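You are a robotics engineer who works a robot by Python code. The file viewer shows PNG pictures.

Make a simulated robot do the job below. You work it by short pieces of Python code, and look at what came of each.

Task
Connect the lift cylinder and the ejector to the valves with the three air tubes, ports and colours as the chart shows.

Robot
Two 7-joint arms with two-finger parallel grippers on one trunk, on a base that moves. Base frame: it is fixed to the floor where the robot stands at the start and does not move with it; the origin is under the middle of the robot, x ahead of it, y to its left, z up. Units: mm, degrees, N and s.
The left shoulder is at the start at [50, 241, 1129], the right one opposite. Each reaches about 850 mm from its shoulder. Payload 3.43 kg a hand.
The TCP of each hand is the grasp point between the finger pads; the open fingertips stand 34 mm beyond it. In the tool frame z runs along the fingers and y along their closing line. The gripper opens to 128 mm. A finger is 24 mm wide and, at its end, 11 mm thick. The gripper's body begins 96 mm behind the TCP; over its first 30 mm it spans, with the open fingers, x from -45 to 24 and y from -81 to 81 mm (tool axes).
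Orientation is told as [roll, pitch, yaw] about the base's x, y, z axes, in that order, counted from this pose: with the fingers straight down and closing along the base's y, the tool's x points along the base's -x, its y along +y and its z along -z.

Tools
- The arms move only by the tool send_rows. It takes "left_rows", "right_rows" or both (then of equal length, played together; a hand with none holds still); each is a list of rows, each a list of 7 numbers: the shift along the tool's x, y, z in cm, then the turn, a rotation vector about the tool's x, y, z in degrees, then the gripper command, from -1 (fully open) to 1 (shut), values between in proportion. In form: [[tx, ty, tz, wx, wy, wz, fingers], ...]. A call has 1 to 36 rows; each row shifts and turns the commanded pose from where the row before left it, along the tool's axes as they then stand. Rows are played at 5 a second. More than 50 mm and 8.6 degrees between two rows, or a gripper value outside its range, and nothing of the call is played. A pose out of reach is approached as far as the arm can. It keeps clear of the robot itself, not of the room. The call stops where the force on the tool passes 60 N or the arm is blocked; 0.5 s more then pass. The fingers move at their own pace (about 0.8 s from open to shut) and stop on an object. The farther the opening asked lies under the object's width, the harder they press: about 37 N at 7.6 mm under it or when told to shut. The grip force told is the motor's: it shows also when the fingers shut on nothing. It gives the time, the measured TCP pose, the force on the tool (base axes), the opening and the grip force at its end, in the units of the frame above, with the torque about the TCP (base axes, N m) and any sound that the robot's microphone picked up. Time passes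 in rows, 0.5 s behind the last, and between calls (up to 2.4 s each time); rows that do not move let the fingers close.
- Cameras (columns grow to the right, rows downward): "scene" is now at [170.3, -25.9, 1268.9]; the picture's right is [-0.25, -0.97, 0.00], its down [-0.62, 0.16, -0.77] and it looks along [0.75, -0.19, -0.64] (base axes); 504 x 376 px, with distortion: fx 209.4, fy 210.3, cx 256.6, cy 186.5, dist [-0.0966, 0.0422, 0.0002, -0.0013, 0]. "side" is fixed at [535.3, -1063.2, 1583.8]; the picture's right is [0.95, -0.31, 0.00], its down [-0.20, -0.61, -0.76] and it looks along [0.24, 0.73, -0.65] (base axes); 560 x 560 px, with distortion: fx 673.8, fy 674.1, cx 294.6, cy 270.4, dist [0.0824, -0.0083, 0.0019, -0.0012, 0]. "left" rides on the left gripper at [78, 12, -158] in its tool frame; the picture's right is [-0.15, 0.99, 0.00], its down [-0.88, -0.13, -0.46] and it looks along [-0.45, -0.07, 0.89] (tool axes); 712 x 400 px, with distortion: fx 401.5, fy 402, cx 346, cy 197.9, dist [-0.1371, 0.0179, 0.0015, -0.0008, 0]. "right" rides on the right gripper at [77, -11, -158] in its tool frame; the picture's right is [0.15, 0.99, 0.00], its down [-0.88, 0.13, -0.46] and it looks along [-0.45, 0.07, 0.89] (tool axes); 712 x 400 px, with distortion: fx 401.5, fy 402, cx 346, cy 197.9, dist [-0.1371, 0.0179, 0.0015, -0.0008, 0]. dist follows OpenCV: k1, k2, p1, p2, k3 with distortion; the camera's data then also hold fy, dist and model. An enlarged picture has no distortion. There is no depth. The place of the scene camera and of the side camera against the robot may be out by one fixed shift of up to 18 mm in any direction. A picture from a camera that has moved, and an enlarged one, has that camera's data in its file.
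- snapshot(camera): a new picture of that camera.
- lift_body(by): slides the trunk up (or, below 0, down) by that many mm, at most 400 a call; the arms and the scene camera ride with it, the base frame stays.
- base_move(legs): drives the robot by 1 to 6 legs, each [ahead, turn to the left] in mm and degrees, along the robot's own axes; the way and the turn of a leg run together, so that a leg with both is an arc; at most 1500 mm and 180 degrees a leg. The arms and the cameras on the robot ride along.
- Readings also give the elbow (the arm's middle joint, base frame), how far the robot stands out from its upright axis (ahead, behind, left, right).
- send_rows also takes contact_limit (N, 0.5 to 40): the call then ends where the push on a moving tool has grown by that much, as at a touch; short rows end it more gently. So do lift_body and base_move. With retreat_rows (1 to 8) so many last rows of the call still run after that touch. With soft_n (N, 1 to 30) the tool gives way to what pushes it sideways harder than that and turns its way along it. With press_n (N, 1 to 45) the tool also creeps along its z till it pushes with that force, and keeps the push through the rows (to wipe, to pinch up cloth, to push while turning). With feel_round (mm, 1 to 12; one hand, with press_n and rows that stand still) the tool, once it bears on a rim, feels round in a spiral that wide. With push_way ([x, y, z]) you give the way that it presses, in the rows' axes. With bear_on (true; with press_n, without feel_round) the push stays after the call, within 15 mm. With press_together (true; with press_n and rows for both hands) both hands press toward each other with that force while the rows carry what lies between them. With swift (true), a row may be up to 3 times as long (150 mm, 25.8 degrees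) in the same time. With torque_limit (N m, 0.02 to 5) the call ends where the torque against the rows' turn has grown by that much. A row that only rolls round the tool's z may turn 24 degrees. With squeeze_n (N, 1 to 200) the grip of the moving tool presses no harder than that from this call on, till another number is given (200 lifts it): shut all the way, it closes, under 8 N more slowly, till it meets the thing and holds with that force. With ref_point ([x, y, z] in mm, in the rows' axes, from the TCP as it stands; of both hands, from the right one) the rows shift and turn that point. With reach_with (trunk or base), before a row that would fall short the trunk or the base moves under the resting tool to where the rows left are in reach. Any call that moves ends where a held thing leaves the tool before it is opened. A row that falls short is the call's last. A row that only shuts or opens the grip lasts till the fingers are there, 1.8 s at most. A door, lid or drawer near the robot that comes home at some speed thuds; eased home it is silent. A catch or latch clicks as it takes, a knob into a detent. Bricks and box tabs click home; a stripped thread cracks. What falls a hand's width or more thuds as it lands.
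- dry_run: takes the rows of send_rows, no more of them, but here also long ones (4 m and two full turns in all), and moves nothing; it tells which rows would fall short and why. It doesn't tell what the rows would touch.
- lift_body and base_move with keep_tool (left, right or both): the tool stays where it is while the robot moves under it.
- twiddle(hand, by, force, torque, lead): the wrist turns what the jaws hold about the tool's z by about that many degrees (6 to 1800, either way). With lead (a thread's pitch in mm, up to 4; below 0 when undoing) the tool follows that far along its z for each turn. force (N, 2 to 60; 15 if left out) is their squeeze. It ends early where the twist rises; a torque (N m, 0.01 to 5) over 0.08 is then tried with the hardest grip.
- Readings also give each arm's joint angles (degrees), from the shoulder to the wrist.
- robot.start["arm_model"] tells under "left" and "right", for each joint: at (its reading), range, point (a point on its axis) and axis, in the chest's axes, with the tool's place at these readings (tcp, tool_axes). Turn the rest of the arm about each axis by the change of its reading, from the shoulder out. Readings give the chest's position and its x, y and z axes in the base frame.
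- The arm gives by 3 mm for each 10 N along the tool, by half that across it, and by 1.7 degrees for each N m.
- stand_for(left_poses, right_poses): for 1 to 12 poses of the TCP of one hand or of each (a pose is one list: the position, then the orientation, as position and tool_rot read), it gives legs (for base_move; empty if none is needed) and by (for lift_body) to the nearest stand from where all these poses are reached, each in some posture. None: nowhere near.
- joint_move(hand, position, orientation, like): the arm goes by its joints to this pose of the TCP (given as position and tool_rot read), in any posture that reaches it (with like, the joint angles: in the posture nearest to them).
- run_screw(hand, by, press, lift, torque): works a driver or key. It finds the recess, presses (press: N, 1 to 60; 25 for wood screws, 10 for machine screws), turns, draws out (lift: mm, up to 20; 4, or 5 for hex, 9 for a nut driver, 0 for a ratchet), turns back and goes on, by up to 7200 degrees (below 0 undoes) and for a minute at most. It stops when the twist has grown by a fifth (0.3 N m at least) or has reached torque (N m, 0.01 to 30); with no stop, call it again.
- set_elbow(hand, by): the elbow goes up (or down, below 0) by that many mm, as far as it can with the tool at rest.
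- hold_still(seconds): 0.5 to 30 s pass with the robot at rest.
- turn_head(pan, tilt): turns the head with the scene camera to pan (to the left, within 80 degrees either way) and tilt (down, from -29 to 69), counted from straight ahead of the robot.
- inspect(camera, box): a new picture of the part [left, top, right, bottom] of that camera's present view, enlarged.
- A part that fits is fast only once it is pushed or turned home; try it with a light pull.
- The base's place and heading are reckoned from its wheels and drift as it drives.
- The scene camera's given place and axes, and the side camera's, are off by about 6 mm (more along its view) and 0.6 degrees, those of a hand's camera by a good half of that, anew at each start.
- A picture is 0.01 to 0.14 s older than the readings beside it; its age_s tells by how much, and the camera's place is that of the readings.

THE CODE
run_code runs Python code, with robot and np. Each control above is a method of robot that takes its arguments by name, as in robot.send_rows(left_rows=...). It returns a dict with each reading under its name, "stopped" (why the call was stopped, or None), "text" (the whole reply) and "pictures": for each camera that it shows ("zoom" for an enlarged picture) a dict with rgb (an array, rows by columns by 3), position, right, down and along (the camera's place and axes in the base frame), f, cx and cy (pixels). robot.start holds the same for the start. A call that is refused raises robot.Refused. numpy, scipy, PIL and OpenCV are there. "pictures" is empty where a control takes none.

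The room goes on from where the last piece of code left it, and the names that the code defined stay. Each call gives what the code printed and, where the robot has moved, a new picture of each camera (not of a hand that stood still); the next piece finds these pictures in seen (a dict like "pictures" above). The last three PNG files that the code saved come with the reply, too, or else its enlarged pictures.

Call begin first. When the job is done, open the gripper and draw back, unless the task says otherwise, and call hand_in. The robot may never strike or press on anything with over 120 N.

Request:
begin()

```text
The code runs in /workdir/runs/start0.
t: 0.0
left_position: [419.7, 134.6, 1143.7]
left_tool_rot: [0.1, 0.0, 0.1]
left_force: [-0.3, 0.6, -0.1]
left_ft_torque: [0.0, 0.01, 0.02]
left_grip_width: 127.8
left_gripper_force: 0.1
left_joint angles: [113.6, 29.3, -75.1, 89.9, -67.4, 115.2, -111.5]
left_elbow: [304.0, 375.1, 1246.2]
right_position: [384.1, -217.4, 1225.9]
right_tool_rot: [0.3, 0.0, -0.1]
right_force: [1.2, -0.1, -0.1]
right_ft_torque: [-0.01, 0.03, -0.03]
right_grip_width: 127.9
right_gripper_force: 0.0
right_joint angles: [140.5, 39.2, -98.3, 86.5, -50.6, 115.2, -126.4]
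right_elbow: [213.2, -422.6, 1320.0]
trunk travel left (down, up): [-300.0, 101.0]
robot x, y, heading: [-1.5, -2.5, 0.2]
stands out: [465.0, 280.0, 444.0, 488.0]
chest position: [0.6, 0.6, 1129.1]
chest axes: [[1.0, 0.0, 0.0], [0.0, 1.0, 0.0], [0.0, 0.0, 1.0]]
head pan, tilt: [-14.4, 39.7]
at 0 s; pictures: scene, right, left, side
```

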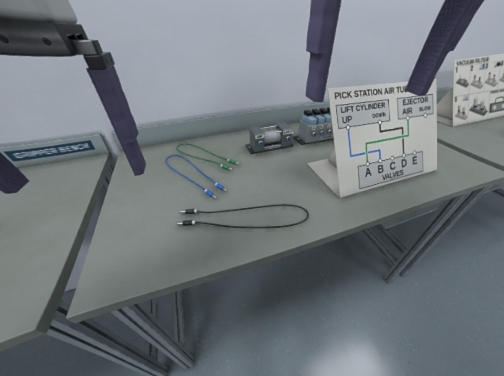

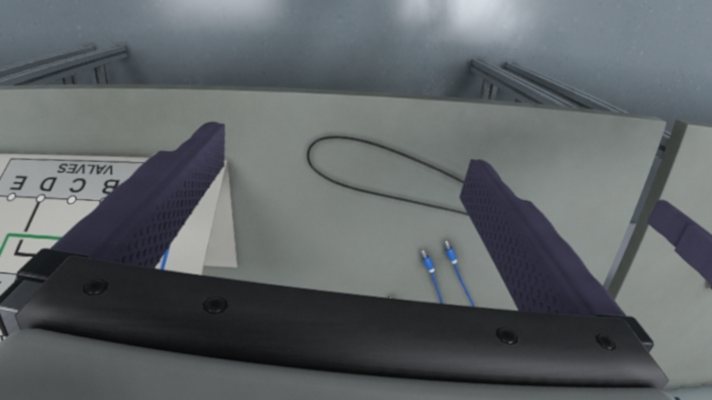

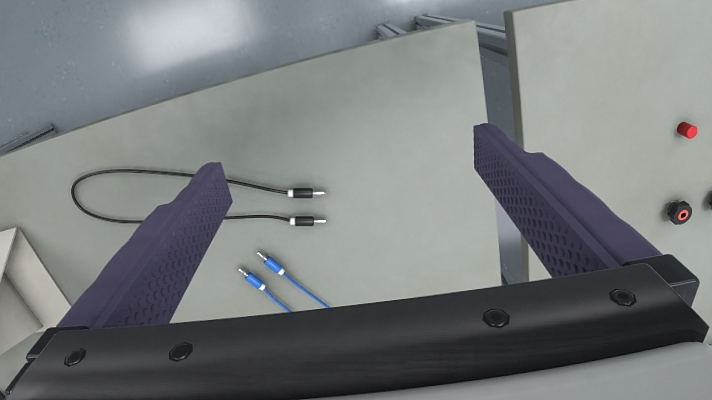

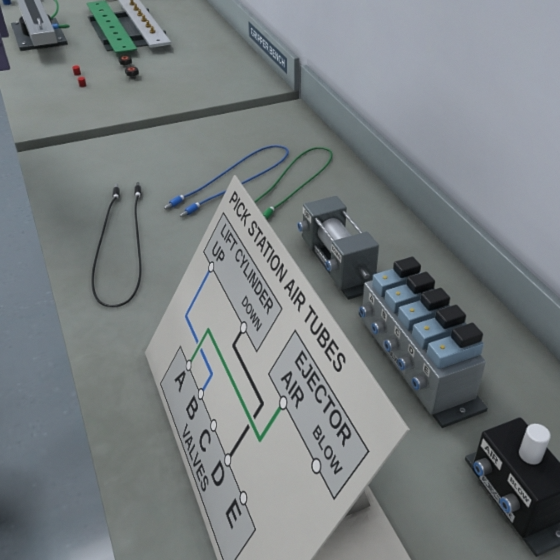

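```python
import numpy as np, cv2
from PIL import Image
print(robot.start.keys())
print({k:(v if k!='rgb' else v.shape) for k,v in robot.start['pictures']['scene'].items()})
print({k:(v if k!='rgb' else v.shape) for k,v in robot.start['pictures']['left'].items()})
print(robot.start['arm_model'])
r=robot.inspect(camera='scene',box=[320,75,450,205])
print(r['text'])
r=robot.inspect(camera='side',box=[280,180,500,440])
r=robot.inspect(camera='side',box=[440,400,560,560])
```

```text
dict_keys(['stopped', 'text', 't', 'left_position', 'left_tool_rot', 'left_force', 'left_ft_torque', 'left_grip_width', 'left_gripper_force', 'left_joint angles', 'left_elbow', 'right_position', 'right_tool_rot', 'right_force', 'right_ft_torque', 'right_grip_width', 'right_gripper_force', 'right_joint angles', 'right_elbow', 'trunk travel left (down, up)', 'robot x, y, heading', 'stands out', 'chest position', 'chest axes', 'head pan, tilt', 'pictures', 'arm_model'])
{'position': array([ 170.3,  -25.9, 1268.9]), 'right': array([-0.2495, -0.9684,  0.    ]), 'down': array([-0.6185,  0.1593, -0.7694]), 'along': array([ 0.7451, -0.192 , -0.6387]), 'f': 209.4, 'cx': 256.6, 'cy': 186.5, 'fy': 210.3, 'dist': array([-0.0966,  0.0422,  0.0002, -0.0013,  0.    ]), 'model': 'radial', 'age_s': 0.049, 'rgb': (376, 504, 3)}
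{'position': array([ 341.8,  144.1, 1302.6]), 'right': array([ 1.454e-01,  9.894e-01, -8.000e-04]), 'down': array([ 0.8803, -0.1289,  0.4566]), 'along': array([ 0.4517, -0.0671, -0.8897]), 'f': 401.5, 'cx': 346.0, 'cy': 197.9, 'fy': 402.0, 'dist': array([-0.1371,  0.0179,  0.0015, -0.0008,  0.    ]), 'model': 'radial', 'age_s': 0.045, 'rgb': (400, 712, 3)}
{'left': {'at': [113.55, 29.3, -75.08, 89.91, -67.39, 115.16, -111.45], 'range': [[-66.0, 170.0], [-23.0, 147.0], [-147.0, 147.0], [2.0, 144.0], [-164.0, 164.0], [-115.0, 115.0], [-172.0, 172.0]], 'point': [[50.0, 176.8, 0.0], [50.0, 241.2, 0.0], [124.3, 286.7, 32.4], [304.4, 376.0, 116.5], [352.3, 305.0, 164.3], [420.0, 133.2, 251.1], [420.0, 133.2, 196.1]], 'axis': [[0.0, -1.0, 0.0], [-0.3996, 0.0, 0.9167], [-0.7994, -0.4894, -0.3485], [0.5016, -0.2246, -0.8354], [-0.3319, 0.8419, -0.4255], [0.9304, 0.3666, -0.0002], [0.0, 0.0005, 1.0]], 'slides': [False, False, False, False, False, False, False], 'tcp': [420.0, 133.1, 15.1], 'tool_axes': [[-1.0, -0.0009, 0.0], [-0.0009, 1.0, -0.0005], [0.0, -0.0005, -1.0]]}, 'right': {'at': [140.45, 39.18, -98.26, 86.45, -50.59, 115.16, -126.39], 'range': [[-66.0, 170.0], [-23.0, 147.0], [-147.0, 147.0], [2.0, 144.0], [-164.0, 164.0], [-115.0, 115.0], [-172.0, 172.0]], 'point': [[50.0, -176.7, 0.0], [50.0, -241.1, 0.0], [95.9, -299.9, 55.6], [213.2, -421.6, 193.1], [274.1, -365.4, 245.5], [383.9, -217.2, 332.6], [383.9, -217.1, 277.6]], 'axis': [[0.0, -1.0, 0.0], [0.7711, 0.0, -0.6367], [0.4936, -0.6317, 0.5977], [-0.7053, 0.1113, 0.7001], [0.5384, 0.7266, 0.4268], [-0.8041, 0.5945, 0.0022], [-0.0007, 0.0028, -1.0]], 'slides': [False, False, False, False, False, False, False], 'tcp': [383.8, -216.5, 96.6], 'tool_axes': [[-1.0, 0.0015, 0.0007], [0.0015, 1.0, 0.0028], [-0.0007, 0.0028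, -1.0]]}}
2.74 times; it has an f, cx and cy of its own
at 0 s; pictures: 002_zoom.png, 003_zoom.png, 004_zoom.png
```

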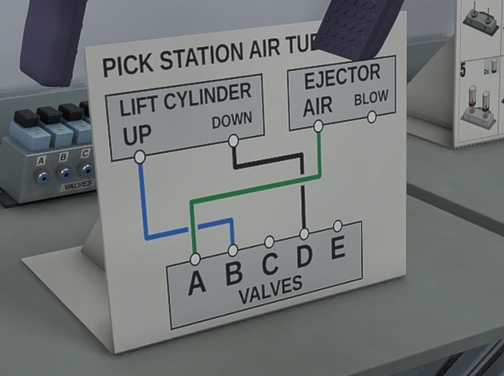

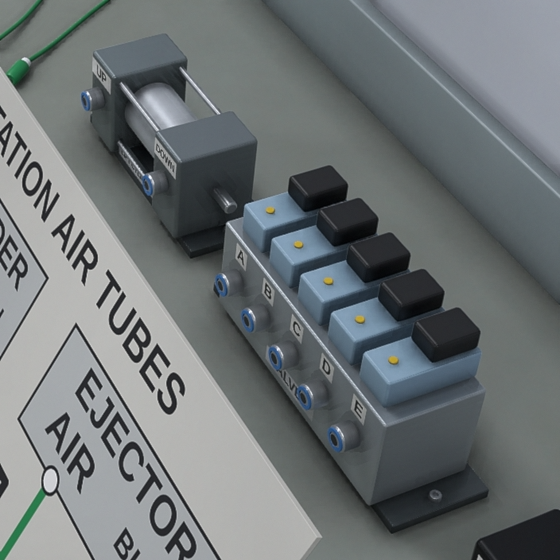

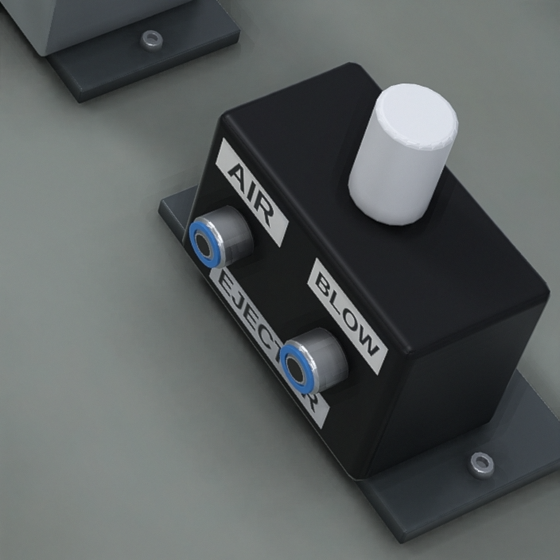

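```python
from scipy.spatial.transform import Rotation as Rot
np.set_printoptions(precision=2,suppress=True,linewidth=160)
def camK(p):
    K=np.array([[p['f'],0,p['cx']],[0,p.get('fy',p['f']),p['cy']],[0,0,1.]])
    d=np.array(p.get('dist',np.zeros(5)),float)
    return K,d
def camR(p): return np.array([p['right'],p['down'],p['along']],float).T
def ray(p,u,v):
    K,d=camK(p)
    x=cv2.undistortPointsIter(np.array([[[u,v]]],float),K,d,None,None,(3,100,1e-9))[0,0]
    w=camR(p)@np.array([x[0],x[1],1.]); return np.array(p['position'],float),w/np.linalg.norm(w)
def proj(p,X):
    K,d=camK(p); X=np.atleast_2d(np.array(X,float))
    Xc=(X-p['position'])@camR(p)
    return cv2.projectPoints(Xc,np.zeros(3),np.zeros(3),K,d)[0][:,0]
def onz(p,u,v,z):
    o,w=ray(p,u,v); return o+w*(z-o[2])/w[2]
def tri(obs):
    A=np.zeros((3,3));b=np.zeros(3);rs=[ray(*o) for o in obs]
    for o,w in rs:
        M=np.eye(3)-np.outer(w,w);A+=M;b+=M@o
    X=np.linalg.solve(A,b)
    return X,[round(float(np.linalg.norm(np.cross(X-o,w))),2) for o,w in rs]
S=robot.start['pictures']
print('black plug1',tri([(S['scene'],190,211),(S['left'],302,193),(S['side'],116,191)]))
print('black plug2',tri([(S['scene'],187,222),(S['left'],302,221),(S['side'],138,189)]))
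print('black plug1',tri([(S['scene'],187,222),(S['left'],302,193),(S['side'],116,191)]))
print('black plug2',tri([(S['scene'],190,211),(S['left'],302,221),(S['side'],138,189)]))
print('blue1',tri([(S['scene'],209,192),(S['left'],273,266),(S['right'],451,255),(S['side'],176,202)]))
print('blue2',tri([(S['scene'],219,187),(S['left'],254,281),(S['right'],428,264),(S['side'],192,208)]))
print('chart TL',tri([(S['scene'],329,88),(S['side'],235,176)]))
print('chart TR',tri([(S['scene'],436,80),(S['side'],408,429)]))
print('chart BL',tri([(S['scene'],340,197),(S['side'],145,356)]))
z=robot.inspect(camera='scene',box=[160,100,345,235])
z=robot.inspect(camera='side',box=[140,130,340,250])
z=robot.inspect(camera='left',box=[220,160,360,310])
```

```text
black plug1 (array([552.46,  52.75, 882.16]), [13.78, 13.19, 2.6])
black plug2 (array([583.01,  59.33, 859.41]), [20.73, 11.12, 13.91])
black plug1 (array([548.69,  59.77, 870.5 ]), [3.68, 1.6, 4.95])
black plug2 (array([587.69,  52.28, 870.17]), [4.75, 1.98, 6.5])
blue1 (array([651.2 ,  -4.78, 865.14]), [0.88, 3.21, 6.62, 4.81])
blue2 (array([673.33, -36.54, 864.33]), [3.15, 2.23, 6.89, 7.94])
chart TL (array([ 688.65, -357.17, 1127.21]), [3.5, 3.5])
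chart TR (array([ 724.47, -773.47, 1126.78]), [5.9, 5.9])
chart BL (array([ 537.92, -369.12,  864.96]), [2.06, 2.06])
at 0 s; pictures: 005_zoom.png, 006_zoom.png, 007_zoom.png
```

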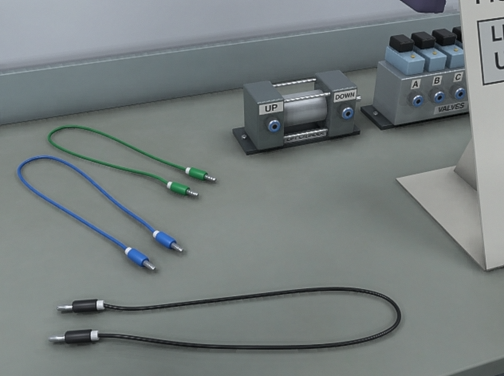

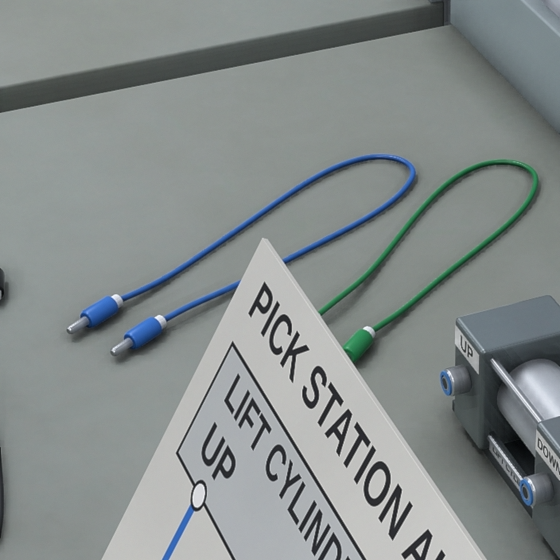

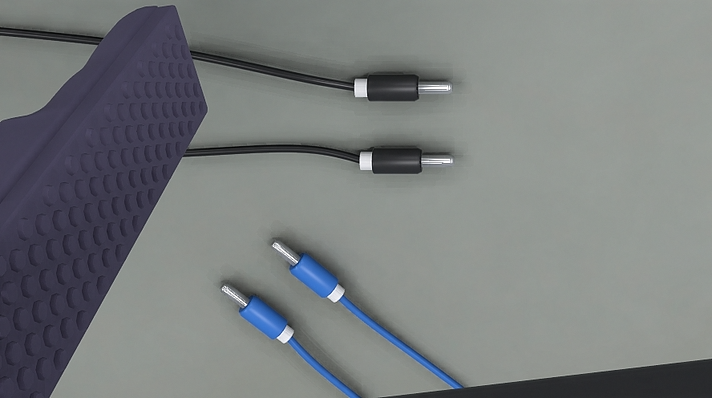

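```python
def ortho(p,z,x0,x1,y0,y1,s=1.0,grid=100):
    xs=np.arange(x1,x0,-1/s); ys=np.arange(y1,y0,-1/s)
    X,Y=np.meshgrid(xs,ys,indexing='ij')
    P=np.stack([X,Y,np.full_like(X,z)],-1).reshape(-1,3)
    K,d=camK(p); Xc=(P-p['position'])@camR(p)
    x=Xc[:,0]/Xc[:,2];y=Xc[:,1]/Xc[:,2];r2=x*x+y*y
    k=1+d[0]*r2+d[1]*r2*r2
    xd=x*k+2*d[2]*x*y+d[3]*(r2+2*x*x); yd=y*k+d[2]*(r2+2*y*y)+2*d[3]*x*y
    u=K[0,0]*xd+K[0,2];v=K[1,1]*yd+K[1,2]
    bad=(Xc[:,2]<=0)|(r2>2.8);u[bad]=-10
    im=cv2.remap(p['rgb'],u.reshape(X.shape).astype('f4'),v.reshape(X.shape).astype('f4'),cv2.INTER_CUBIC)
    if grid:
        for gx in np.arange(np.ceil(x0/grid)*grid,x1,grid):
            r=int((x1-gx)*s);cv2.line(im,(0,r),(im.shape[1],r),(255,255,0),1);cv2.putText(im,'%d'%gx,(0,r-2),0,0.4,(255,0,0),1)
        for gy in np.arange(np.ceil(y0/grid)*grid,y1,grid):
            c=int((y1-gy)*s);cv2.line(im,(c,0),(c,im.shape[0]),(255,255,0),1);cv2.putText(im,'%d'%gy,(c+2,12),0,0.4,(255,0,0),1)
    return im
def save(im,n): Image.fromarray(im).save(n)
save(ortho(S['scene'],860,200,1200,-1000,400,0.8),'o1.png')
save(ortho(S['side'],860,200,1200,-1000,400,0.8),'o2.png')
```

```text
at 0 s; pictures: o1.png, o2.png
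```

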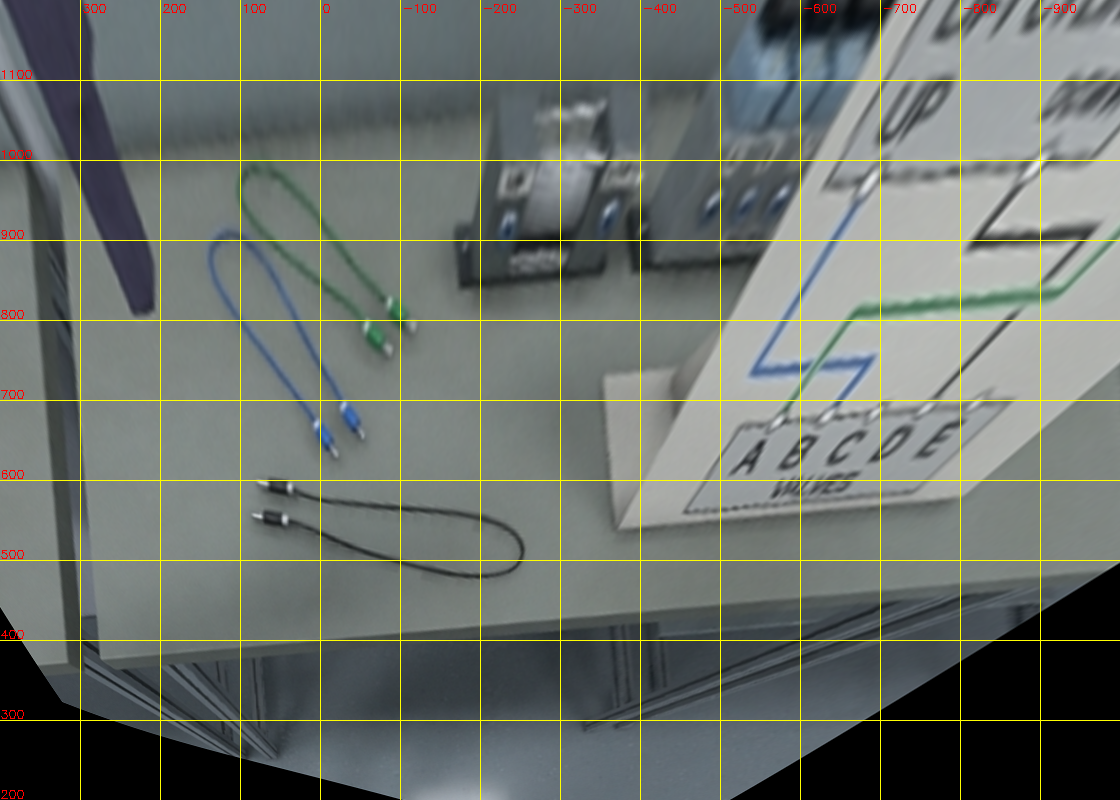

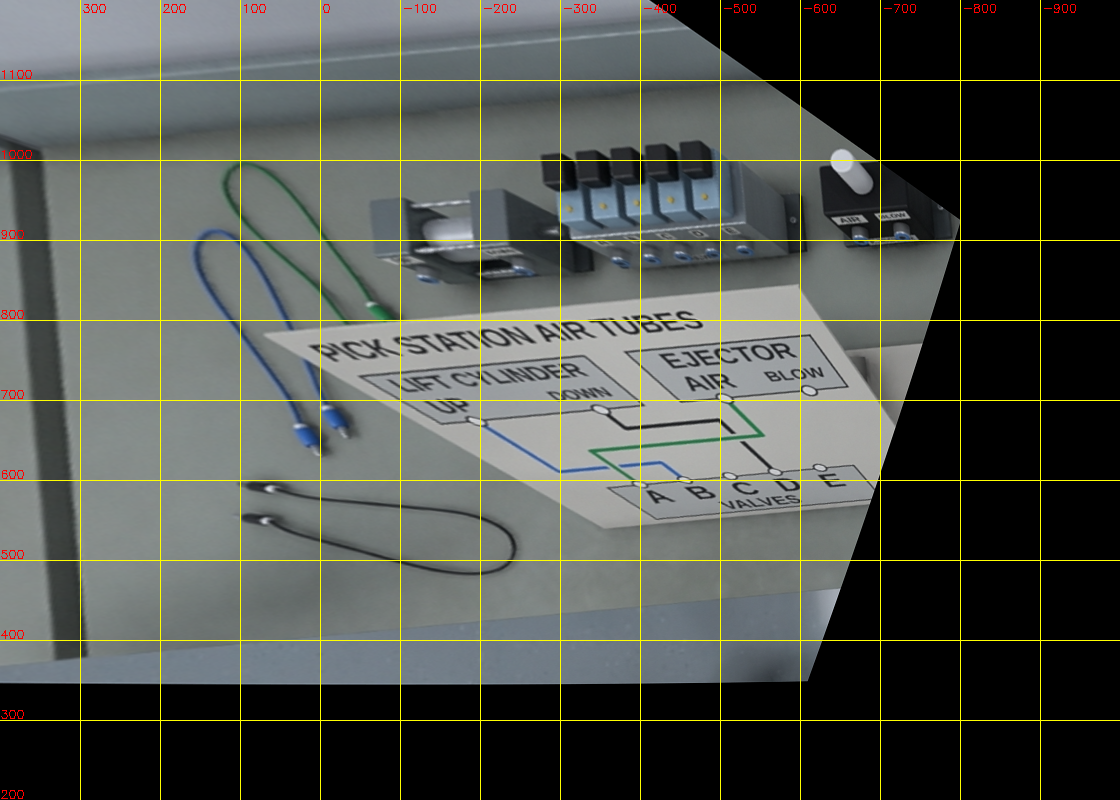

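```python
zs1=robot.inspect(camera='scene',box=[240,100,340,165])['pictures']['zoom']
zs2=robot.inspect(camera='side',box=[280,180,500,440])['pictures']['zoom']
save(cv2.resize(zs1['rgb'],None,fx=2,fy=2,interpolation=cv2.INTER_CUBIC),'a.png')
r=robot.turn_head(pan=-20,tilt=69)
print(r['text'])
r2=robot.snapshot(camera='scene')
save(cv2.resize(r2['pictures']['scene']['rgb'],None,fx=2,fy=2,interpolation=cv2.INTER_CUBIC),'b.png')
down1=r2['pictures']['scene']
r=robot.turn_head(pan=-40,tilt=35)
```

```text
t: 1.3
left_position: [419.7, 134.6, 1143.7]
left_tool_rot: [0.1, 0.0, 0.1]
left_force: [-0.2, 0.0, 0.0]
left_ft_torque: [-0.01, 0.01, 0.03]
left_grip_width: 127.8
left_gripper_force: 0.1
left_joint angles: [113.6, 29.3, -75.1, 89.9, -67.4, 115.2, -111.5]
left_elbow: [304.0, 375.1, 1246.2]
right_position: [384.1, -217.5, 1225.9]
right_tool_rot: [0.3, 0.0, -0.1]
right_force: [0.4, -0.8, -0.4]
right_ft_torque: [0.01, 0.01, 0.01]
right_grip_width: 127.9
right_gripper_force: 0.1
right_joint angles: [140.5, 39.2, -98.3, 86.5, -50.6, 115.2, -126.4]
right_elbow: [213.2, -422.6, 1320.0]
trunk travel left (down, up): [-300.0, 101.0]
robot x, y, heading: [-1.5, -2.5, 0.2]
stands out: [465.0, 280.0, 444.0, 488.0]
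chest position: [0.6, 0.6, 1129.2]
chest axes: [[1.0, 0.0, 0.0], [0.0, 1.0, 0.0], [0.0, 0.0, 1.0]]
head pan, tilt: [-19.9, 68.8]
at 3 s; pictures: scene, side, a.png, b.png
```

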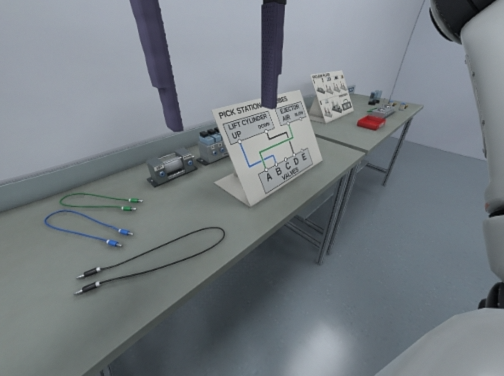

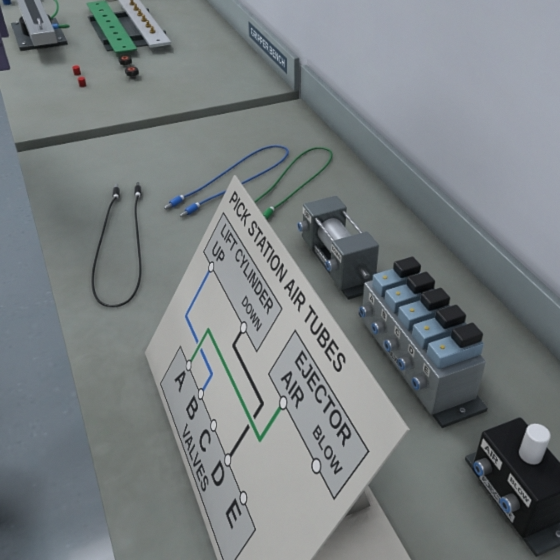

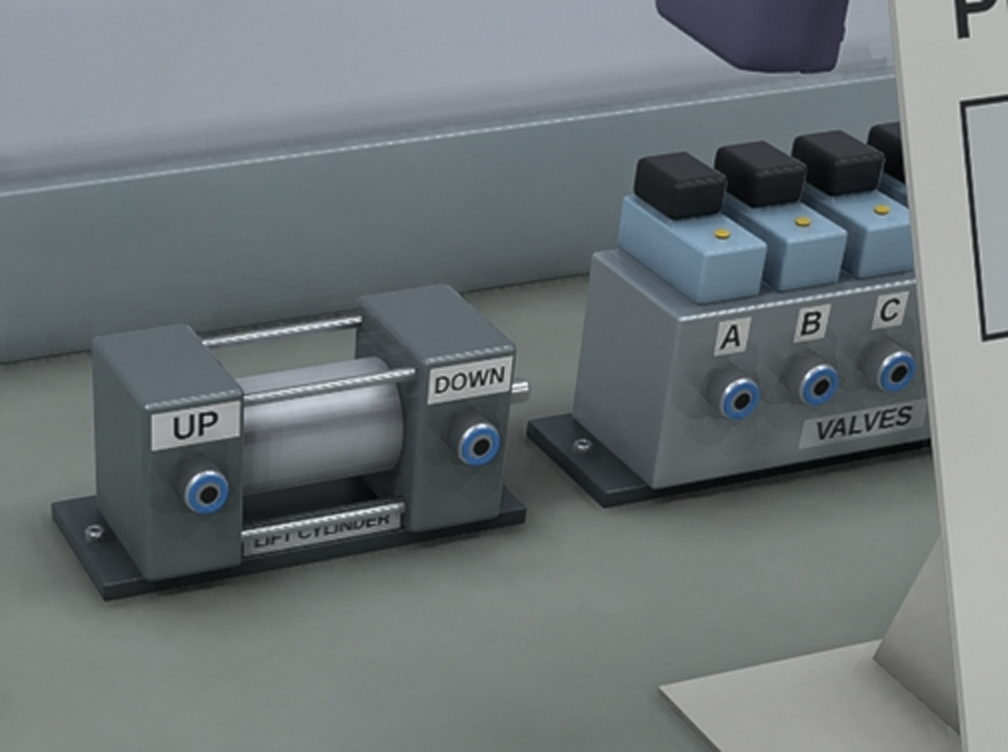

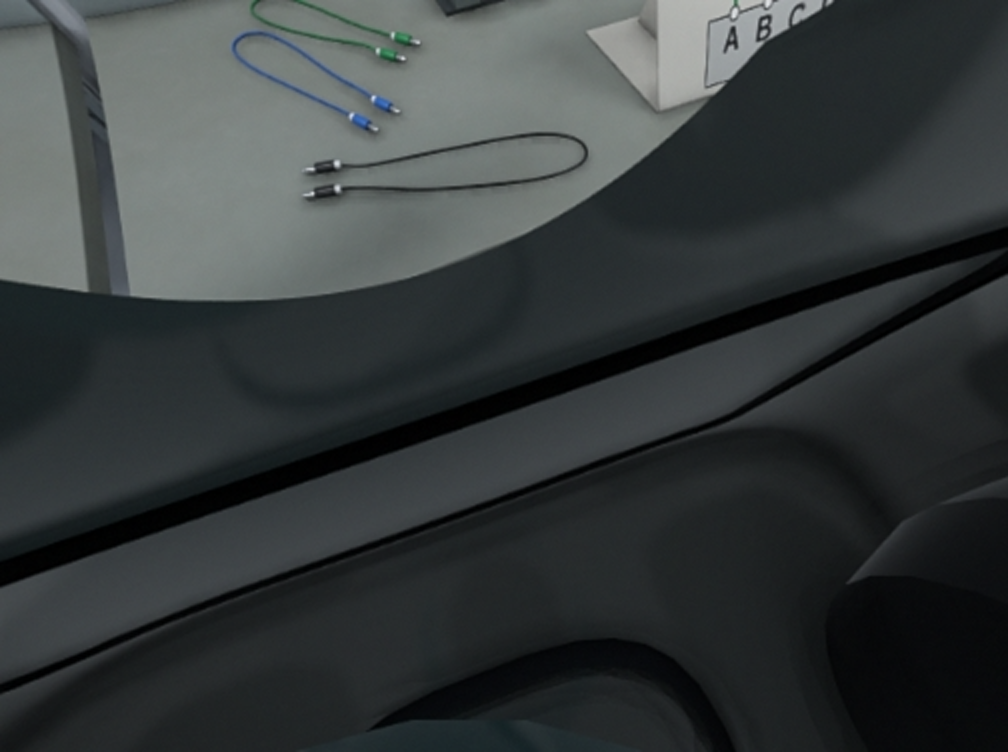

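```python
pts={'UP':((207,493),(87,100)),'DOWN':((480,445),(148,185)),'A':((739,400),(222,286)),'B':((820,386),(248,320)),'C':((897,373),(275,357))}
P0={}
for k,(a,b) in pts.items():
    X,e=tri([(zs1,a[0]/2-.25,a[1]/2-.25),(zs2,*b)]);P0[k]=X;print(k,X,e)
for k,b in {'D':(304,398),'E':(336,438)}.items():
    P0[k]=onz(zs2,*b,P0['C'][2]);print(k,P0[k])
for k,b in {'AIR':(481,468),'BLOW':(506,505)}.items():
    print(k,[onz(S['side'],*b,z) for z in (890,900,910)])
print('valve front top corner',tri([(zs1,680/2,318/2),(zs2,228,222)]))
print('coil top', tri([(zs1,680/2,168/2),(zs2,318,180)]))
R0=np.diag([-1.,1,-1])
def RfromRPY(rpy): return Rot.from_euler('xyz',rpy,degrees=True).as_matrix()@R0
def RPY(R): return Rot.from_matrix(R@R0.T).as_euler('xyz',degrees=True)
for nm,p in {'UP':[815,-205,930],'B':[835,-455,930],'AIR':[855,-690,920]}.items():
  for pitch in (0,-20,20):
    for h in ('left','right'):
        r=robot.stand_for(**{h+'_poses':[p+[0,pitch,5]]})
        print(nm,pitch,h,r['text'])
```

```text
UP [ 825.37 -208.08  911.68] [4.85, 4.85]
DOWN [ 834.39 -318.29  912.03] [4.31, 4.31]
A [ 844.6  -431.01  911.88] [4.02, 4.02]
B [ 847.26 -467.02  912.84] [4.6, 4.6]
C [ 850.12 -502.58  913.  ] [4.68, 4.68]
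D [ 857.21 -535.17  913.  ]
E [ 861.76 -570.06  913.  ]
AIR [array([ 888.21, -692.18,  890.  ]), array([ 883.12, -697.53,  900.  ]), array([ 878.03, -702.88,  910.  ])]
BLOW [array([ 890.12, -741.78,  890.  ]), array([ 885.01, -746.42,  900.  ]), array([ 879.89, -751.05,  910.  ])]
valve front top corner (array([ 856.98, -406.18,  943.49]), [4.5, 4.5])
coil top (array([ 909.51, -424.95,  981.16]), [4.04, 4.04])
UP 0 left legs: [[0.0, -51.3], [480.2, 0.0], [0.0, 51.3]]
by: 0.0
UP 0 right legs: [[225.0, 0.0], [0.0, 15.0]]
by: 0.0
UP -20 left legs: [[0.0, -53.1], [375.0, 0.0], [0.0, 53.1]]
by: 0.0
UP -20 right legs: [[225.0, 0.0]]
by: 0.0
UP 20 left legs: [[0.0, -45.0], [318.2, 0.0], [0.0, -15.0]]
by: -100.0
UP 20 right legs: [[0.0, -18.4], [237.2, 0.0], [0.0, 48.4]]
by: 0.0
B 0 left legs: [[0.0, -63.4], [503.1, 0.0], [0.0, 33.4]]
by: 0.0
B 0 right legs: [[0.0, -18.4], [237.2, 0.0], [0.0, 48.4]]
by: 0.0
B -20 left legs: [[0.0, -56.3], [540.8, 0.0], [0.0, 56.3]]
by: 0.0
B -20 right legs: [[0.0, -33.7], [270.4, 0.0], [0.0, 33.7]]
by: 0.0
B 20 left legs: [[0.0, -63.4], [503.1, 0.0], [0.0, 3.4]]
by: 0.0
B 20 right legs: [[0.0, -53.1], [375.0, 0.0], [0.0, 113.1]]
by: -100.0
AIR 0 left legs: [[0.0, -68.2], [807.8, 0.0], [0.0, 53.2]]
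by: 0.0
AIR 0 right legs: [[0.0, -59.0], [437.3, 0.0], [0.0, 89.0]]
by: 0.0
AIR -20 left legs: [[0.0, -68.2], [807.8, 0.0], [0.0, 68.2]]
by: 0.0
AIR -20 right legs: [[0.0, -53.1], [375.0, 0.0], [0.0, 68.1]]
by: 0.0
AIR 20 left legs: [[0.0, -71.6], [711.5, 0.0], [0.0, 11.6]]
by: 0.0
AIR 20 right legs: [[0.0, -66.8], [571.2, 0.0], [0.0, 126.8]]
by: 0.0
at 3 s; pictures: scene, side
```

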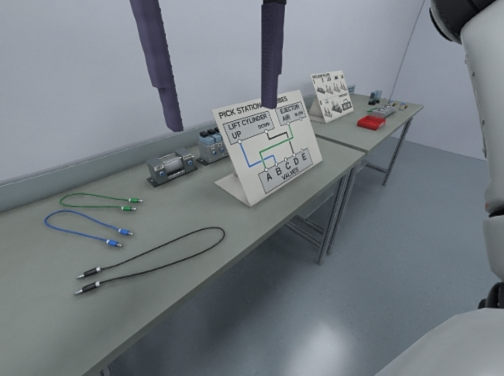

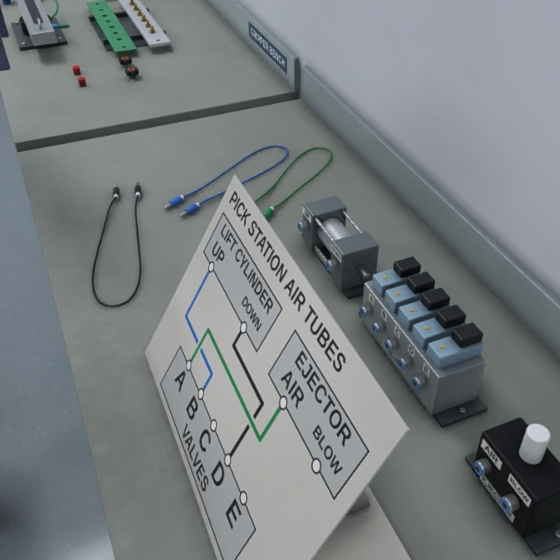

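```python
ST={'last':robot.start,'grip':{'left':-1.,'right':-1.}}
def upd(r):
    if 'left_position' in r: ST['last']=r
    return r
def pose(h):
    r=ST['last']; return np.array(r[h+'_position'],float),RfromRPY(r[h+'_tool_rot'])
def brief(r,hs=('left','right')):
    print('t',r['t'],'stopped:',r['stopped'],'base',r['robot x, y, heading'],'chest z',r['chest position'][2])
    for h in hs:
        print(' ',h,r[h+'_position'],r[h+'_tool_rot'],'F',r[h+'_force'],'T',r[h+'_ft_torque'],'w',r[h+'_grip_width'],r[h+'_gripper_force'],'q',r[h+'_joint angles'],'el',r[h+'_elbow'])
    for l in r['text'].split('\n'):
        k=l.split(':')[0]
        if k not in r and l.strip(): print('  >',l)
def mkrows(p,R,wps,g,step=30,astep=6):
    rows=[]
    for (p1,R1) in wps:
        p1=np.array(p1,float)
        rv=Rot.from_matrix(R.T@R1).as_rotvec()
        n=int(max(1,np.ceil(np.linalg.norm(p1-p)/step),np.ceil(np.degrees(np.linalg.norm(rv))/astep)))
        dp=(p1-p)/n; dR=Rot.from_rotvec(rv/n).as_matrix()
        for i in range(n):
            rows.append([float(x) for x in list(R.T@dp/10)+list(np.degrees(rv/n))+[g]]); R=R@dR
        p=p1;R=R1
    return rows
def asR(o,R): 
    if o is None: return R
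    o=np.array(o,float); return o if o.ndim==2 else RfromRPY(o)
def go(h,p1=None,o=None,g=None,step=30,astep=6,still=0,dry=False,q=False,**kw):
    p,R=pose(h)
    if g is None: g=ST['grip'][h]
    rows=mkrows(p,R,[(p if p1 is None else p1,asR(o,R))],g,step,astep)+[[0,0,0,0,0,0,g]]*still
    if dry:
        r=robot.dry_run(**{h+'_rows':rows[:36]});print(r['text']);return r
    ST['grip'][h]=g
    for i in range(0,len(rows),36):
        r=upd(robot.send_rows(**{h+'_rows':rows[i:i+36]},**kw))
        if r['stopped']: break
    if not q: brief(r,(h,))
    return r
AM=robot.start['arm_model']
def fk(h,q):
    m=AM[h];R=np.eye(3);t=np.zeros(3);pts=[];axs=[]
    for i in range(7):
        a=np.array(m['axis'][i],float);a/=np.linalg.norm(a);c=np.array(m['point'][i],float)
        pts.append(R@c+t);axs.append(R@a)
        Ri=Rot.from_rotvec(a*np.radians(q[i]-m['at'][i])).as_matrix()
        t=R@(c-Ri@c)+t;R=R@Ri
    return R@np.array(m['tcp'])+t,R@np.array(m['tool_axes']).T,np.array(pts),np.array(axs)
for h in ('left','right'):
    print(fk(h,[0]*7)[:3])
r=go('left',[400,150,1200],[0,0,80],dry=True)
r=go('left',[400,150,1200],[0,0,-80],dry=True)
r=go('left',[400,150,1200],[0,40,0],dry=True)
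```

```text
(array([  50.08,  241.07, -845.99]), array([[-1., -0., -0.],
       [-0.,  1., -0.],
       [ 0., -0., -1.]]), array([[  50.  ,  176.8 ,    0.  ],
       [  50.  ,  241.2 ,    0.  ],
       [  50.02,  241.21,  -92.95],
       [  70.07,  241.18, -309.94],
       [  50.02,  241.13, -405.95],
       [  50.06,  241.12, -609.99],
       [  50.09,  241.1 , -664.99]]))
(array([  50.09, -240.91, -845.97]), array([[-1., -0.,  0.],
       [-0.,  1.,  0.],
       [-0.,  0., -1.]]), array([[  50.  , -176.7 ,    0.  ],
       [  50.  , -241.1 ,    0.  ],
       [  50.01, -241.13,  -93.04],
       [  70.04, -241.11, -310.  ],
       [  50.07, -241.09, -405.99],
       [  50.03, -241.08, -609.97],
       [  50.06, -241.01, -664.97]]))
every row is in reach
left hand would fall short: row 11, 12, 13, 14 (row 11: joint 6, 7 at its end (1 is at the shoulder); short by 4.0 mm and 4.0 degrees; another posture of the arm reaches the last pose; with reach_with the robot looks for a place from which the rows are in reach)
left hand would fall short: row 6, 7 (row 6: joint 3, 6 at its end (1 is at the shoulder); short by 9.0 mm and 5.0 degrees; the last pose is in reach with the trunk moved by 100.0 mm; with reach_with the robot looks for a place from which the rows are in reach)
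at 3 s; pictures: scene, side
```

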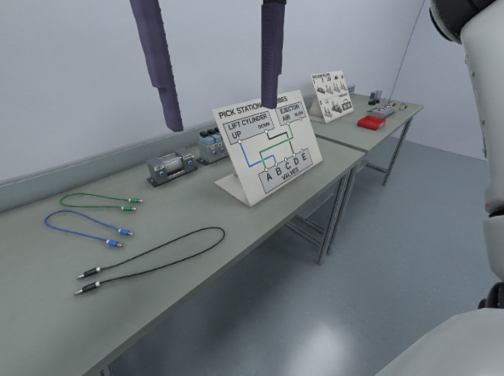

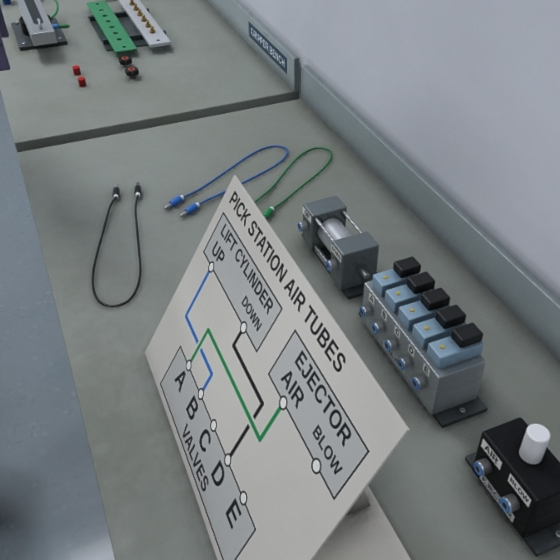

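```python
r=go('left',[400,150,1200],[0,0,80])
```

```text
t 6.0 stopped: None base [-1.5, -2.5, 0.2] chest z 1129.3
  left [399.3, 149.0, 1199.4] [-0.1, 0.1, 80.0] F [0.4, -0.5, -1.2] T [-0.02, -0.01, 0.0] w 127.8 0.0 q [142.2, 29.6, -106.0, 85.8, -46.2, 104.6, -44.5] el [222.8, 379.3, 1346.1]
at 6 s; pictures: scene, left, side
```

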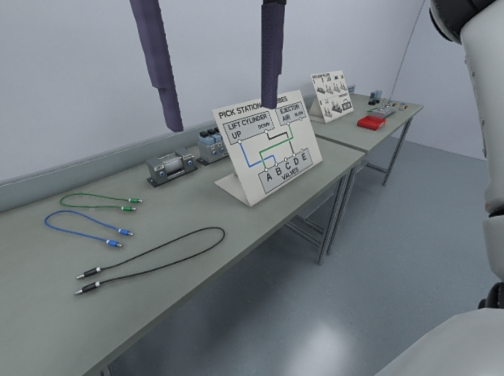

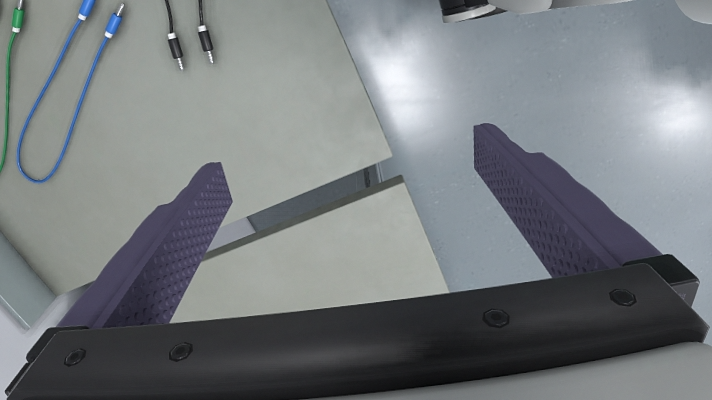

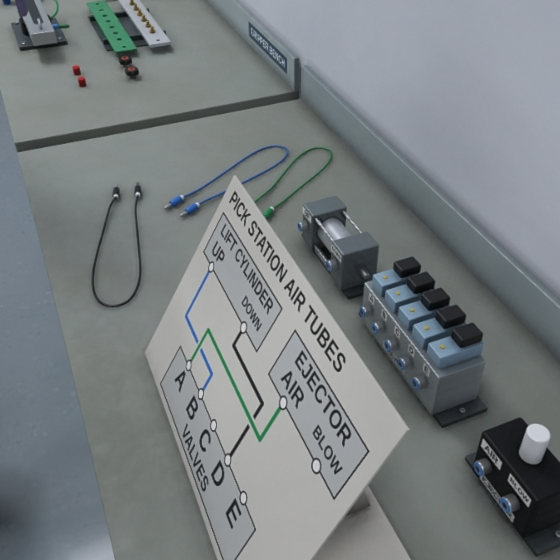

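```python
def Rx(a): return Rot.from_euler('x',a,degrees=True).as_matrix()
def Ry(a): return Rot.from_euler('y',a,degrees=True).as_matrix()
def Rz(a): return Rot.from_euler('z',a,degrees=True).as_matrix()
Rt=Ry(10)@Rx(-45)@Rz(90)@R0
r=go('left',[420,120,1150],Rt,dry=True)
if 'every row' in r['text']: r=go('left',[420,120,1150],Rt)
```

```text
every row is in reach
t 8.0 stopped: None base [-1.5, -2.5, 0.2] chest z 1129.4
  left [420.8, 121.1, 1150.8] [14.1, 44.1, 100.0] F [0.6, 1.0, 0.4] T [0.01, -0.03, 0.02] w 127.8 0.0 q [123.6, 51.7, -102.0, 94.5, -30.2, 76.9, -42.7] el [225.4, 475.0, 1244.4]
at 8 s; pictures: scene, left, side
```

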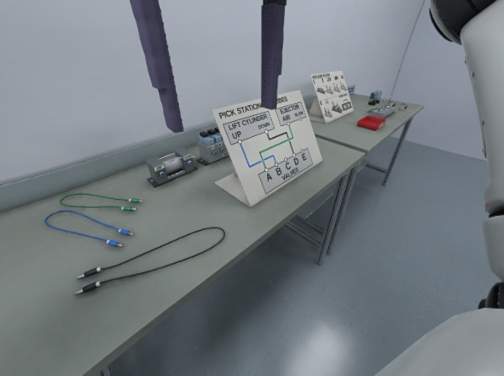

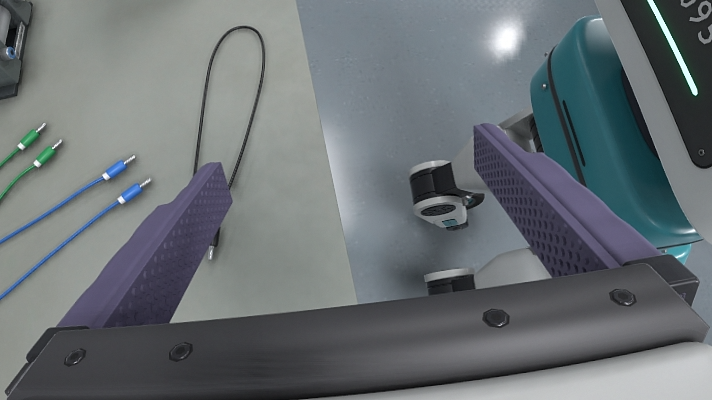

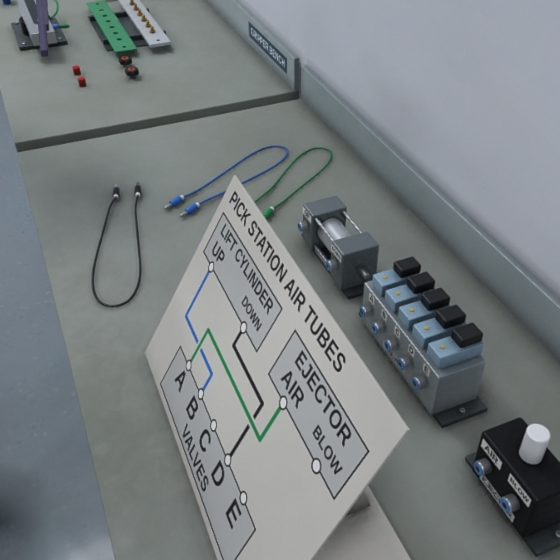

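```python
L=seen['left']
for nm,uv in {'wheel':(409,178),'wheel2':(424,278),'belly':(531,90),'belly2':(545,150),'chest':(600,10),'chest2':(690,220)}.items():
    print(nm,[onz(L,*uv,z).round() for z in ((100,) if 'wh' in nm else (600,700,800,900,1000,1100))])
print(onz(L,297,0,860),onz(L,357,300,860))
```

```text
wheel [array([  95., -270.,  100.])]
wheel2 [array([ 97.,  59., 100.])]
belly [array([ -82., -278.,  600.]), array([ -10., -214.,  700.]), array([  63., -150.,  800.]), array([136., -86., 900.]), array([ 209.,  -23., 1000.]), array([ 282.,   41., 1100.])]
belly2 [array([ -72., -128.,  600.]), array([ -1., -85., 700.]), array([ 70., -42., 800.]), array([142.,   0., 900.]), array([ 213.,   43., 1000.]), array([ 285.,   86., 1100.])]
chest [array([-378., -532.,  600.]), array([-264., -433.,  700.]), array([-150., -334.,  800.]), array([ -36., -235.,  900.]), array([  78., -135., 1000.]), array([ 192.,  -36., 1100.])]
chest2 [array([-405.,   58.,  600.]), array([-288.,   75.,  700.]), array([-170.,   92.,  800.]), array([-52., 109., 900.]), array([  66.,  125., 1000.]), array([ 184.,  142., 1100.])]
[ 431.57 -285.12  860.  ] [390.95 150.64 860.  ]
at 8 s; pictures: none, as the robot has not moved
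```

```python
Lb1=seen['left']
r=upd(robot.lift_body(by=100));brief(r)
Rt=Ry(35)@Rx(-40)@Rz(90)@R0
r=go('left',[400,150,1150],Rt,dry=True)
if 'every row' in r['text']: r=go('left',[400,150,1150],Rt)
```

```text
t 9.8 stopped: None base [-1.5, -2.5, 0.2] chest z 1227.6
  left [422.2, 121.3, 1249.8] [14.0, 44.0, 100.0] F [0.1, -0.8, -0.2] T [0.02, 0.02, 0.0] w 127.8 0.1 q [124.6, 51.4, -103.2, 94.4, -29.5, 76.7, -43.1] el [223.6, 470.9, 1342.5]
  right [384.7, -217.4, 1325.2] [0.3, 0.1, -0.1] F [0.4, 0.4, -0.5] T [0.0, -0.02, -0.02] w 127.9 0.1 q [140.4, 39.1, -98.2, 86.3, -50.6, 115.3, -126.4] el [213.2, -419.8, 1420.7]
every row is in reach
t 11.2 stopped: None base [-1.5, -2.5, 0.2] chest z 1228.6
  left [400.3, 150.2, 1151.3] [42.9, 31.9, 115.9] F [-0.1, 0.0, -0.1] T [0.0, -0.01, -0.02] w 127.8 0.0 q [112.3, 49.7, -109.8, 89.1, -24.2, 87.0, -42.7] el [253.7, 466.8, 1305.4]
at 11 s; pictures: scene, right, left, side
```

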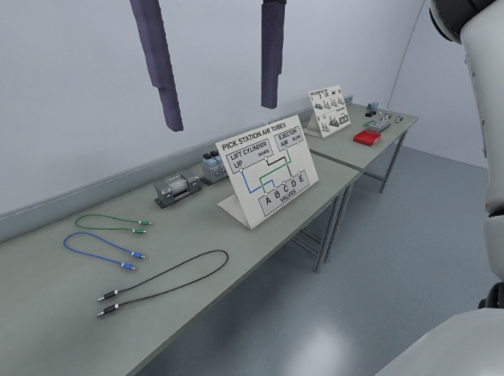

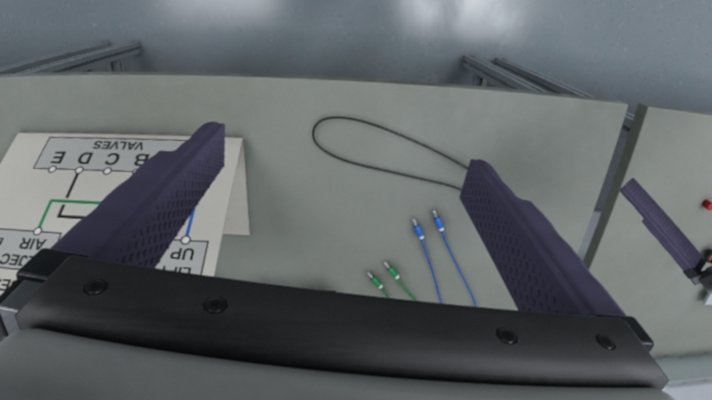

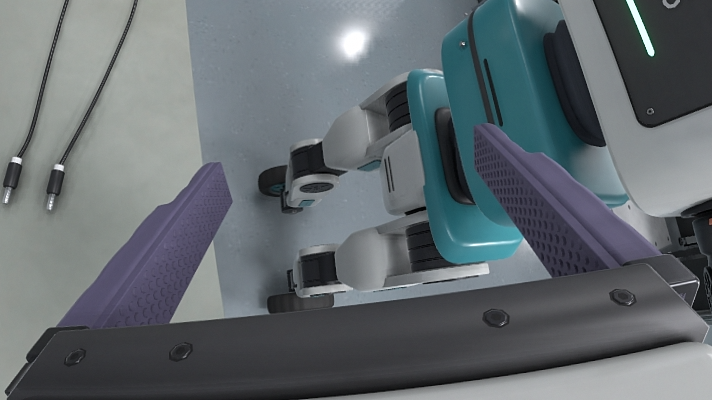

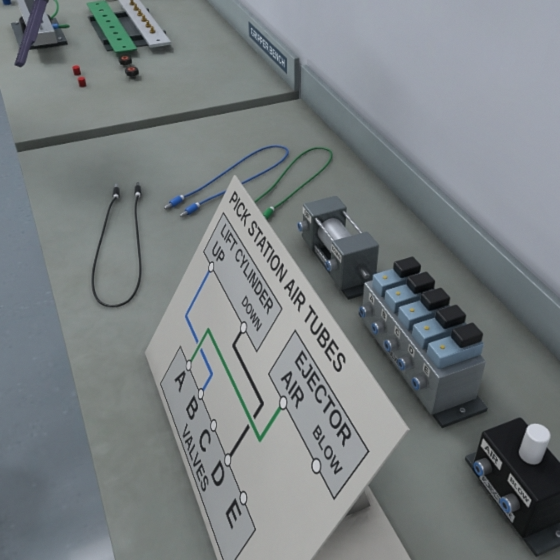

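```python
Lb2=seen['left']
La=dict(Lb1);La['position']=Lb1['position']+np.array([0,0,99.2])
print('screw',tri([(La,545,86),(Lb2,462,44)]))
print('chest screw',tri([(La,702,152),(Lb2,650,111)]))
for nm,uv in {'hipL':(447,262),'hipL2':(510,258),'hipR':(410,72),'kneeL':(337,260),'kneeR':(323,150),'wheelL':(268,303),'wheelR':(259,180),'thighL':(488,272),'bellyL':(625,205)}.items():
    print(nm,[onz(Lb2,*uv,z).round() for z in ((100,) if 'wh' in nm else (400,500,600,700,800,900,1000))])
from scipy.optimize import least_squares
def chestT(bx,by,hd,cz): return np.array([bx,by,cz]),Rz(hd)
def ik(h,p,R,T,q0,wel=0.02):
    t,Rc=T;pl=Rc.T@(np.array(p)-t);Rl=Rc.T@R
    rg=np.array(AM[h]['range'])
    def f(q):
        a,b,pts,_=fk(h,q)
        return np.r_[a-pl,Rot.from_matrix(b@Rl.T).as_rotvec()*300,wel*(400-pts[3][2])]
    s=least_squares(f,np.clip(q0,rg[:,0]+2.1,rg[:,1]-2.1),bounds=(rg[:,0]+2,rg[:,1]-2))
    pts=fk(h,s.x)[2]@Rc.T+t
    return s.x,np.linalg.norm(s.fun[:6]),pts
def uv2(u,v,z,a=5.): return Rz(a)@np.array([u,v,z],float)
T=chestT(220,-563,-40,1229)
for nm,(u,v,z,yaw) in {'AIR':(800,-777,941,185),'AIRpre':(770,-777,941,185),'D':(792,-610,941,185),'A':(792,-503,941,185),'UP':(792,-279,941,185),'green':(771,-138,895,38),'green2':(798,-170,895,38),'blue':(648,-62,895,30),'black':(552,12,895,260),'2nd':(730,-260,895,275),'2ndb':(730,50,895,275)}.items():
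    q,e,pts=ik('left',uv2(u,v,z),RfromRPY([0,0,yaw]),T,[110,50,-100,60,-40,80,(yaw-140)])
    print(nm,q.round(),round(e,1),'elbow',pts[3].round(),'wrist',pts[5].round())
```

```text
screw (array([ 134.11,  -76.65, 1025.51]), [1.41, 1.41])
chest screw (array([ 147.54,   91.88, 1198.45]), [1.21, 1.21])
hipL [array([-386.,  140.,  400.]), array([-288.,  146.,  500.]), array([-191.,  152.,  600.]), array([-93., 158., 700.]), array([  4., 163., 800.]), array([101., 169., 900.]), array([ 199.,  175., 1000.])]
hipL2 [array([-688.,  149.,  400.]), array([-557.,  154.,  500.]), array([-426.,  159.,  600.]), array([-295.,  164.,  700.]), array([-164.,  168.,  800.]), array([-33., 173., 900.]), array([  98.,  178., 1000.])]
hipR [array([-370., -503.,  400.]), array([-274., -425.,  500.]), array([-179., -348.,  600.]), array([ -83., -271.,  700.]), array([  13., -193.,  800.]), array([ 108., -116.,  900.]), array([ 204.,  -39., 1000.])]
kneeL [array([ -9., 109., 400.]), array([ 47., 118., 500.]), array([102., 128., 600.]), array([158., 137., 700.]), array([213., 146., 800.]), array([268., 155., 900.]), array([ 324.,  164., 1000.])]
kneeR [array([  -3., -188.,  400.]), array([  52., -145.,  500.]), array([ 107., -103.,  600.]), array([161., -61., 700.]), array([216., -19., 800.]), array([271.,  24., 900.]), array([ 326.,   66., 1000.])]
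wheelL [array([ 80., 198., 100.])]
wheelR [array([  80., -192.,  100.])]
thighL [array([-561.,  186.,  400.]), array([-445.,  187.,  500.]), array([-328.,  187.,  600.]), array([-211.,  188.,  700.]), array([-94., 189., 800.]), array([ 23., 189., 900.]), array([ 140.,  190., 1000.])]
bellyL [array([-1726.,   -46.,   400.]), array([-1480.,   -20.,   500.]), array([-1233.,     7.,   600.]), array([-986.,   33.,  700.]), array([-740.,   60.,  800.]), array([-493.,   86.,  900.]), array([-246.,  113., 1000.])]
AIR [ 110.   27. -145.   63.  -49.   62.   62.] 0.1 elbow [ 704. -487. 1308.] wrist [ 865. -704. 1177.]
AIRpre [ 113.   28. -145.   72.  -52.   59.   68.] 0.1 elbow [ 702. -479. 1321.] wrist [ 835. -707. 1177.]
D [ 122.   59. -145.   93.  -74.   64.   67.] 0.1 elbow [ 697. -309. 1305.] wrist [ 842. -539. 1177.]
A [ 132.   83. -145.  100.  -88.   76.   59.] 0.2 elbow [ 647. -207. 1250.] wrist [ 833. -432. 1177.]
UP [-26. 134. -55.  93.  -0.  36. -22.] 0.1 elbow [ 640. -296. 1407.] wrist [ 813. -209. 1177.]
green [   8.  114.  -81.   75.  -24.   43. -170.] 0.2 elbow [ 591. -180. 1338.] wrist [ 780.  -70. 1131.]
green2 [ -10.  115.  -67.   73.  -16.   43. -170.] 0.1 elbow [ 621. -207. 1339.] wrist [ 810. -100. 1131.]
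blue [  67.  133. -112.   84.  -66.   54. -170.] 0.5 elbow [ 424. -108. 1300.] wrist [ 651.   -6. 1131.]
black [  39.  125. -134.   78.   -0.   39.    6.] 0.1 elbow [ 492. -136. 1352.] wrist [ 549.   60. 1131.]
2nd [-22. 130. -62. 103.  -0.  24.  62.] 0.1 elbow [ 633. -270. 1398.] wrist [ 750. -195. 1131.]
2ndb [ 118.  105. -145.    9.  -64.   78.   40.] 4.0 elbow [ 566. -144. 1181.] wrist [ 720.  109. 1132.]
at 11 s; pictures: none, as the robot has not moved
```

```python
r=go('left',[450,200,1240],[0,0,60])
r=upd(robot.base_move(legs=[[0,-67.2],[400,0]]));brief(r);print(r['stands out'])
r=upd(robot.turn_head(pan=60,tilt=50))
```

```text
t 14.0 stopped: None base [-1.5, -2.5, 0.2] chest z 1228.2
  left [448.9, 197.3, 1240.7] [-0.4, -0.4, 59.9] F [0.4, 0.0, -0.4] T [0.01, -0.02, 0.03] w 127.8 0.0 q [132.7, 36.3, -105.6, 87.3, -57.1, 102.1, -70.2] el [246.3, 409.4, 1400.4]
t 19.5 stopped: None base [156.1, -366.8, -66.6] chest z 1228.4
  left [519.0, -696.9, 1240.1] [-0.3, -0.2, -6.3] F [-0.2, -0.4, 0.6] T [-0.01, -0.01, 0.02] w 127.8 0.1 q [132.6, 36.3, -105.6, 87.2, -57.1, 102.1, -70.2] el [633.2, -429.9, 1400.3]
  right [115.1, -804.1, 1325.9] [0.1, 0.0, -66.4] F [0.2, 0.4, -0.8] T [-0.02, -0.01, 0.03] w 127.9 0.1 q [140.4, 39.1, -98.1, 86.3, -50.6, 115.4, -126.4] el [-141.5, -732.3, 1421.2]
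[524.0, 280.0, 479.0, 488.0]
at 22 s; pictures: scene, right, left, side
```

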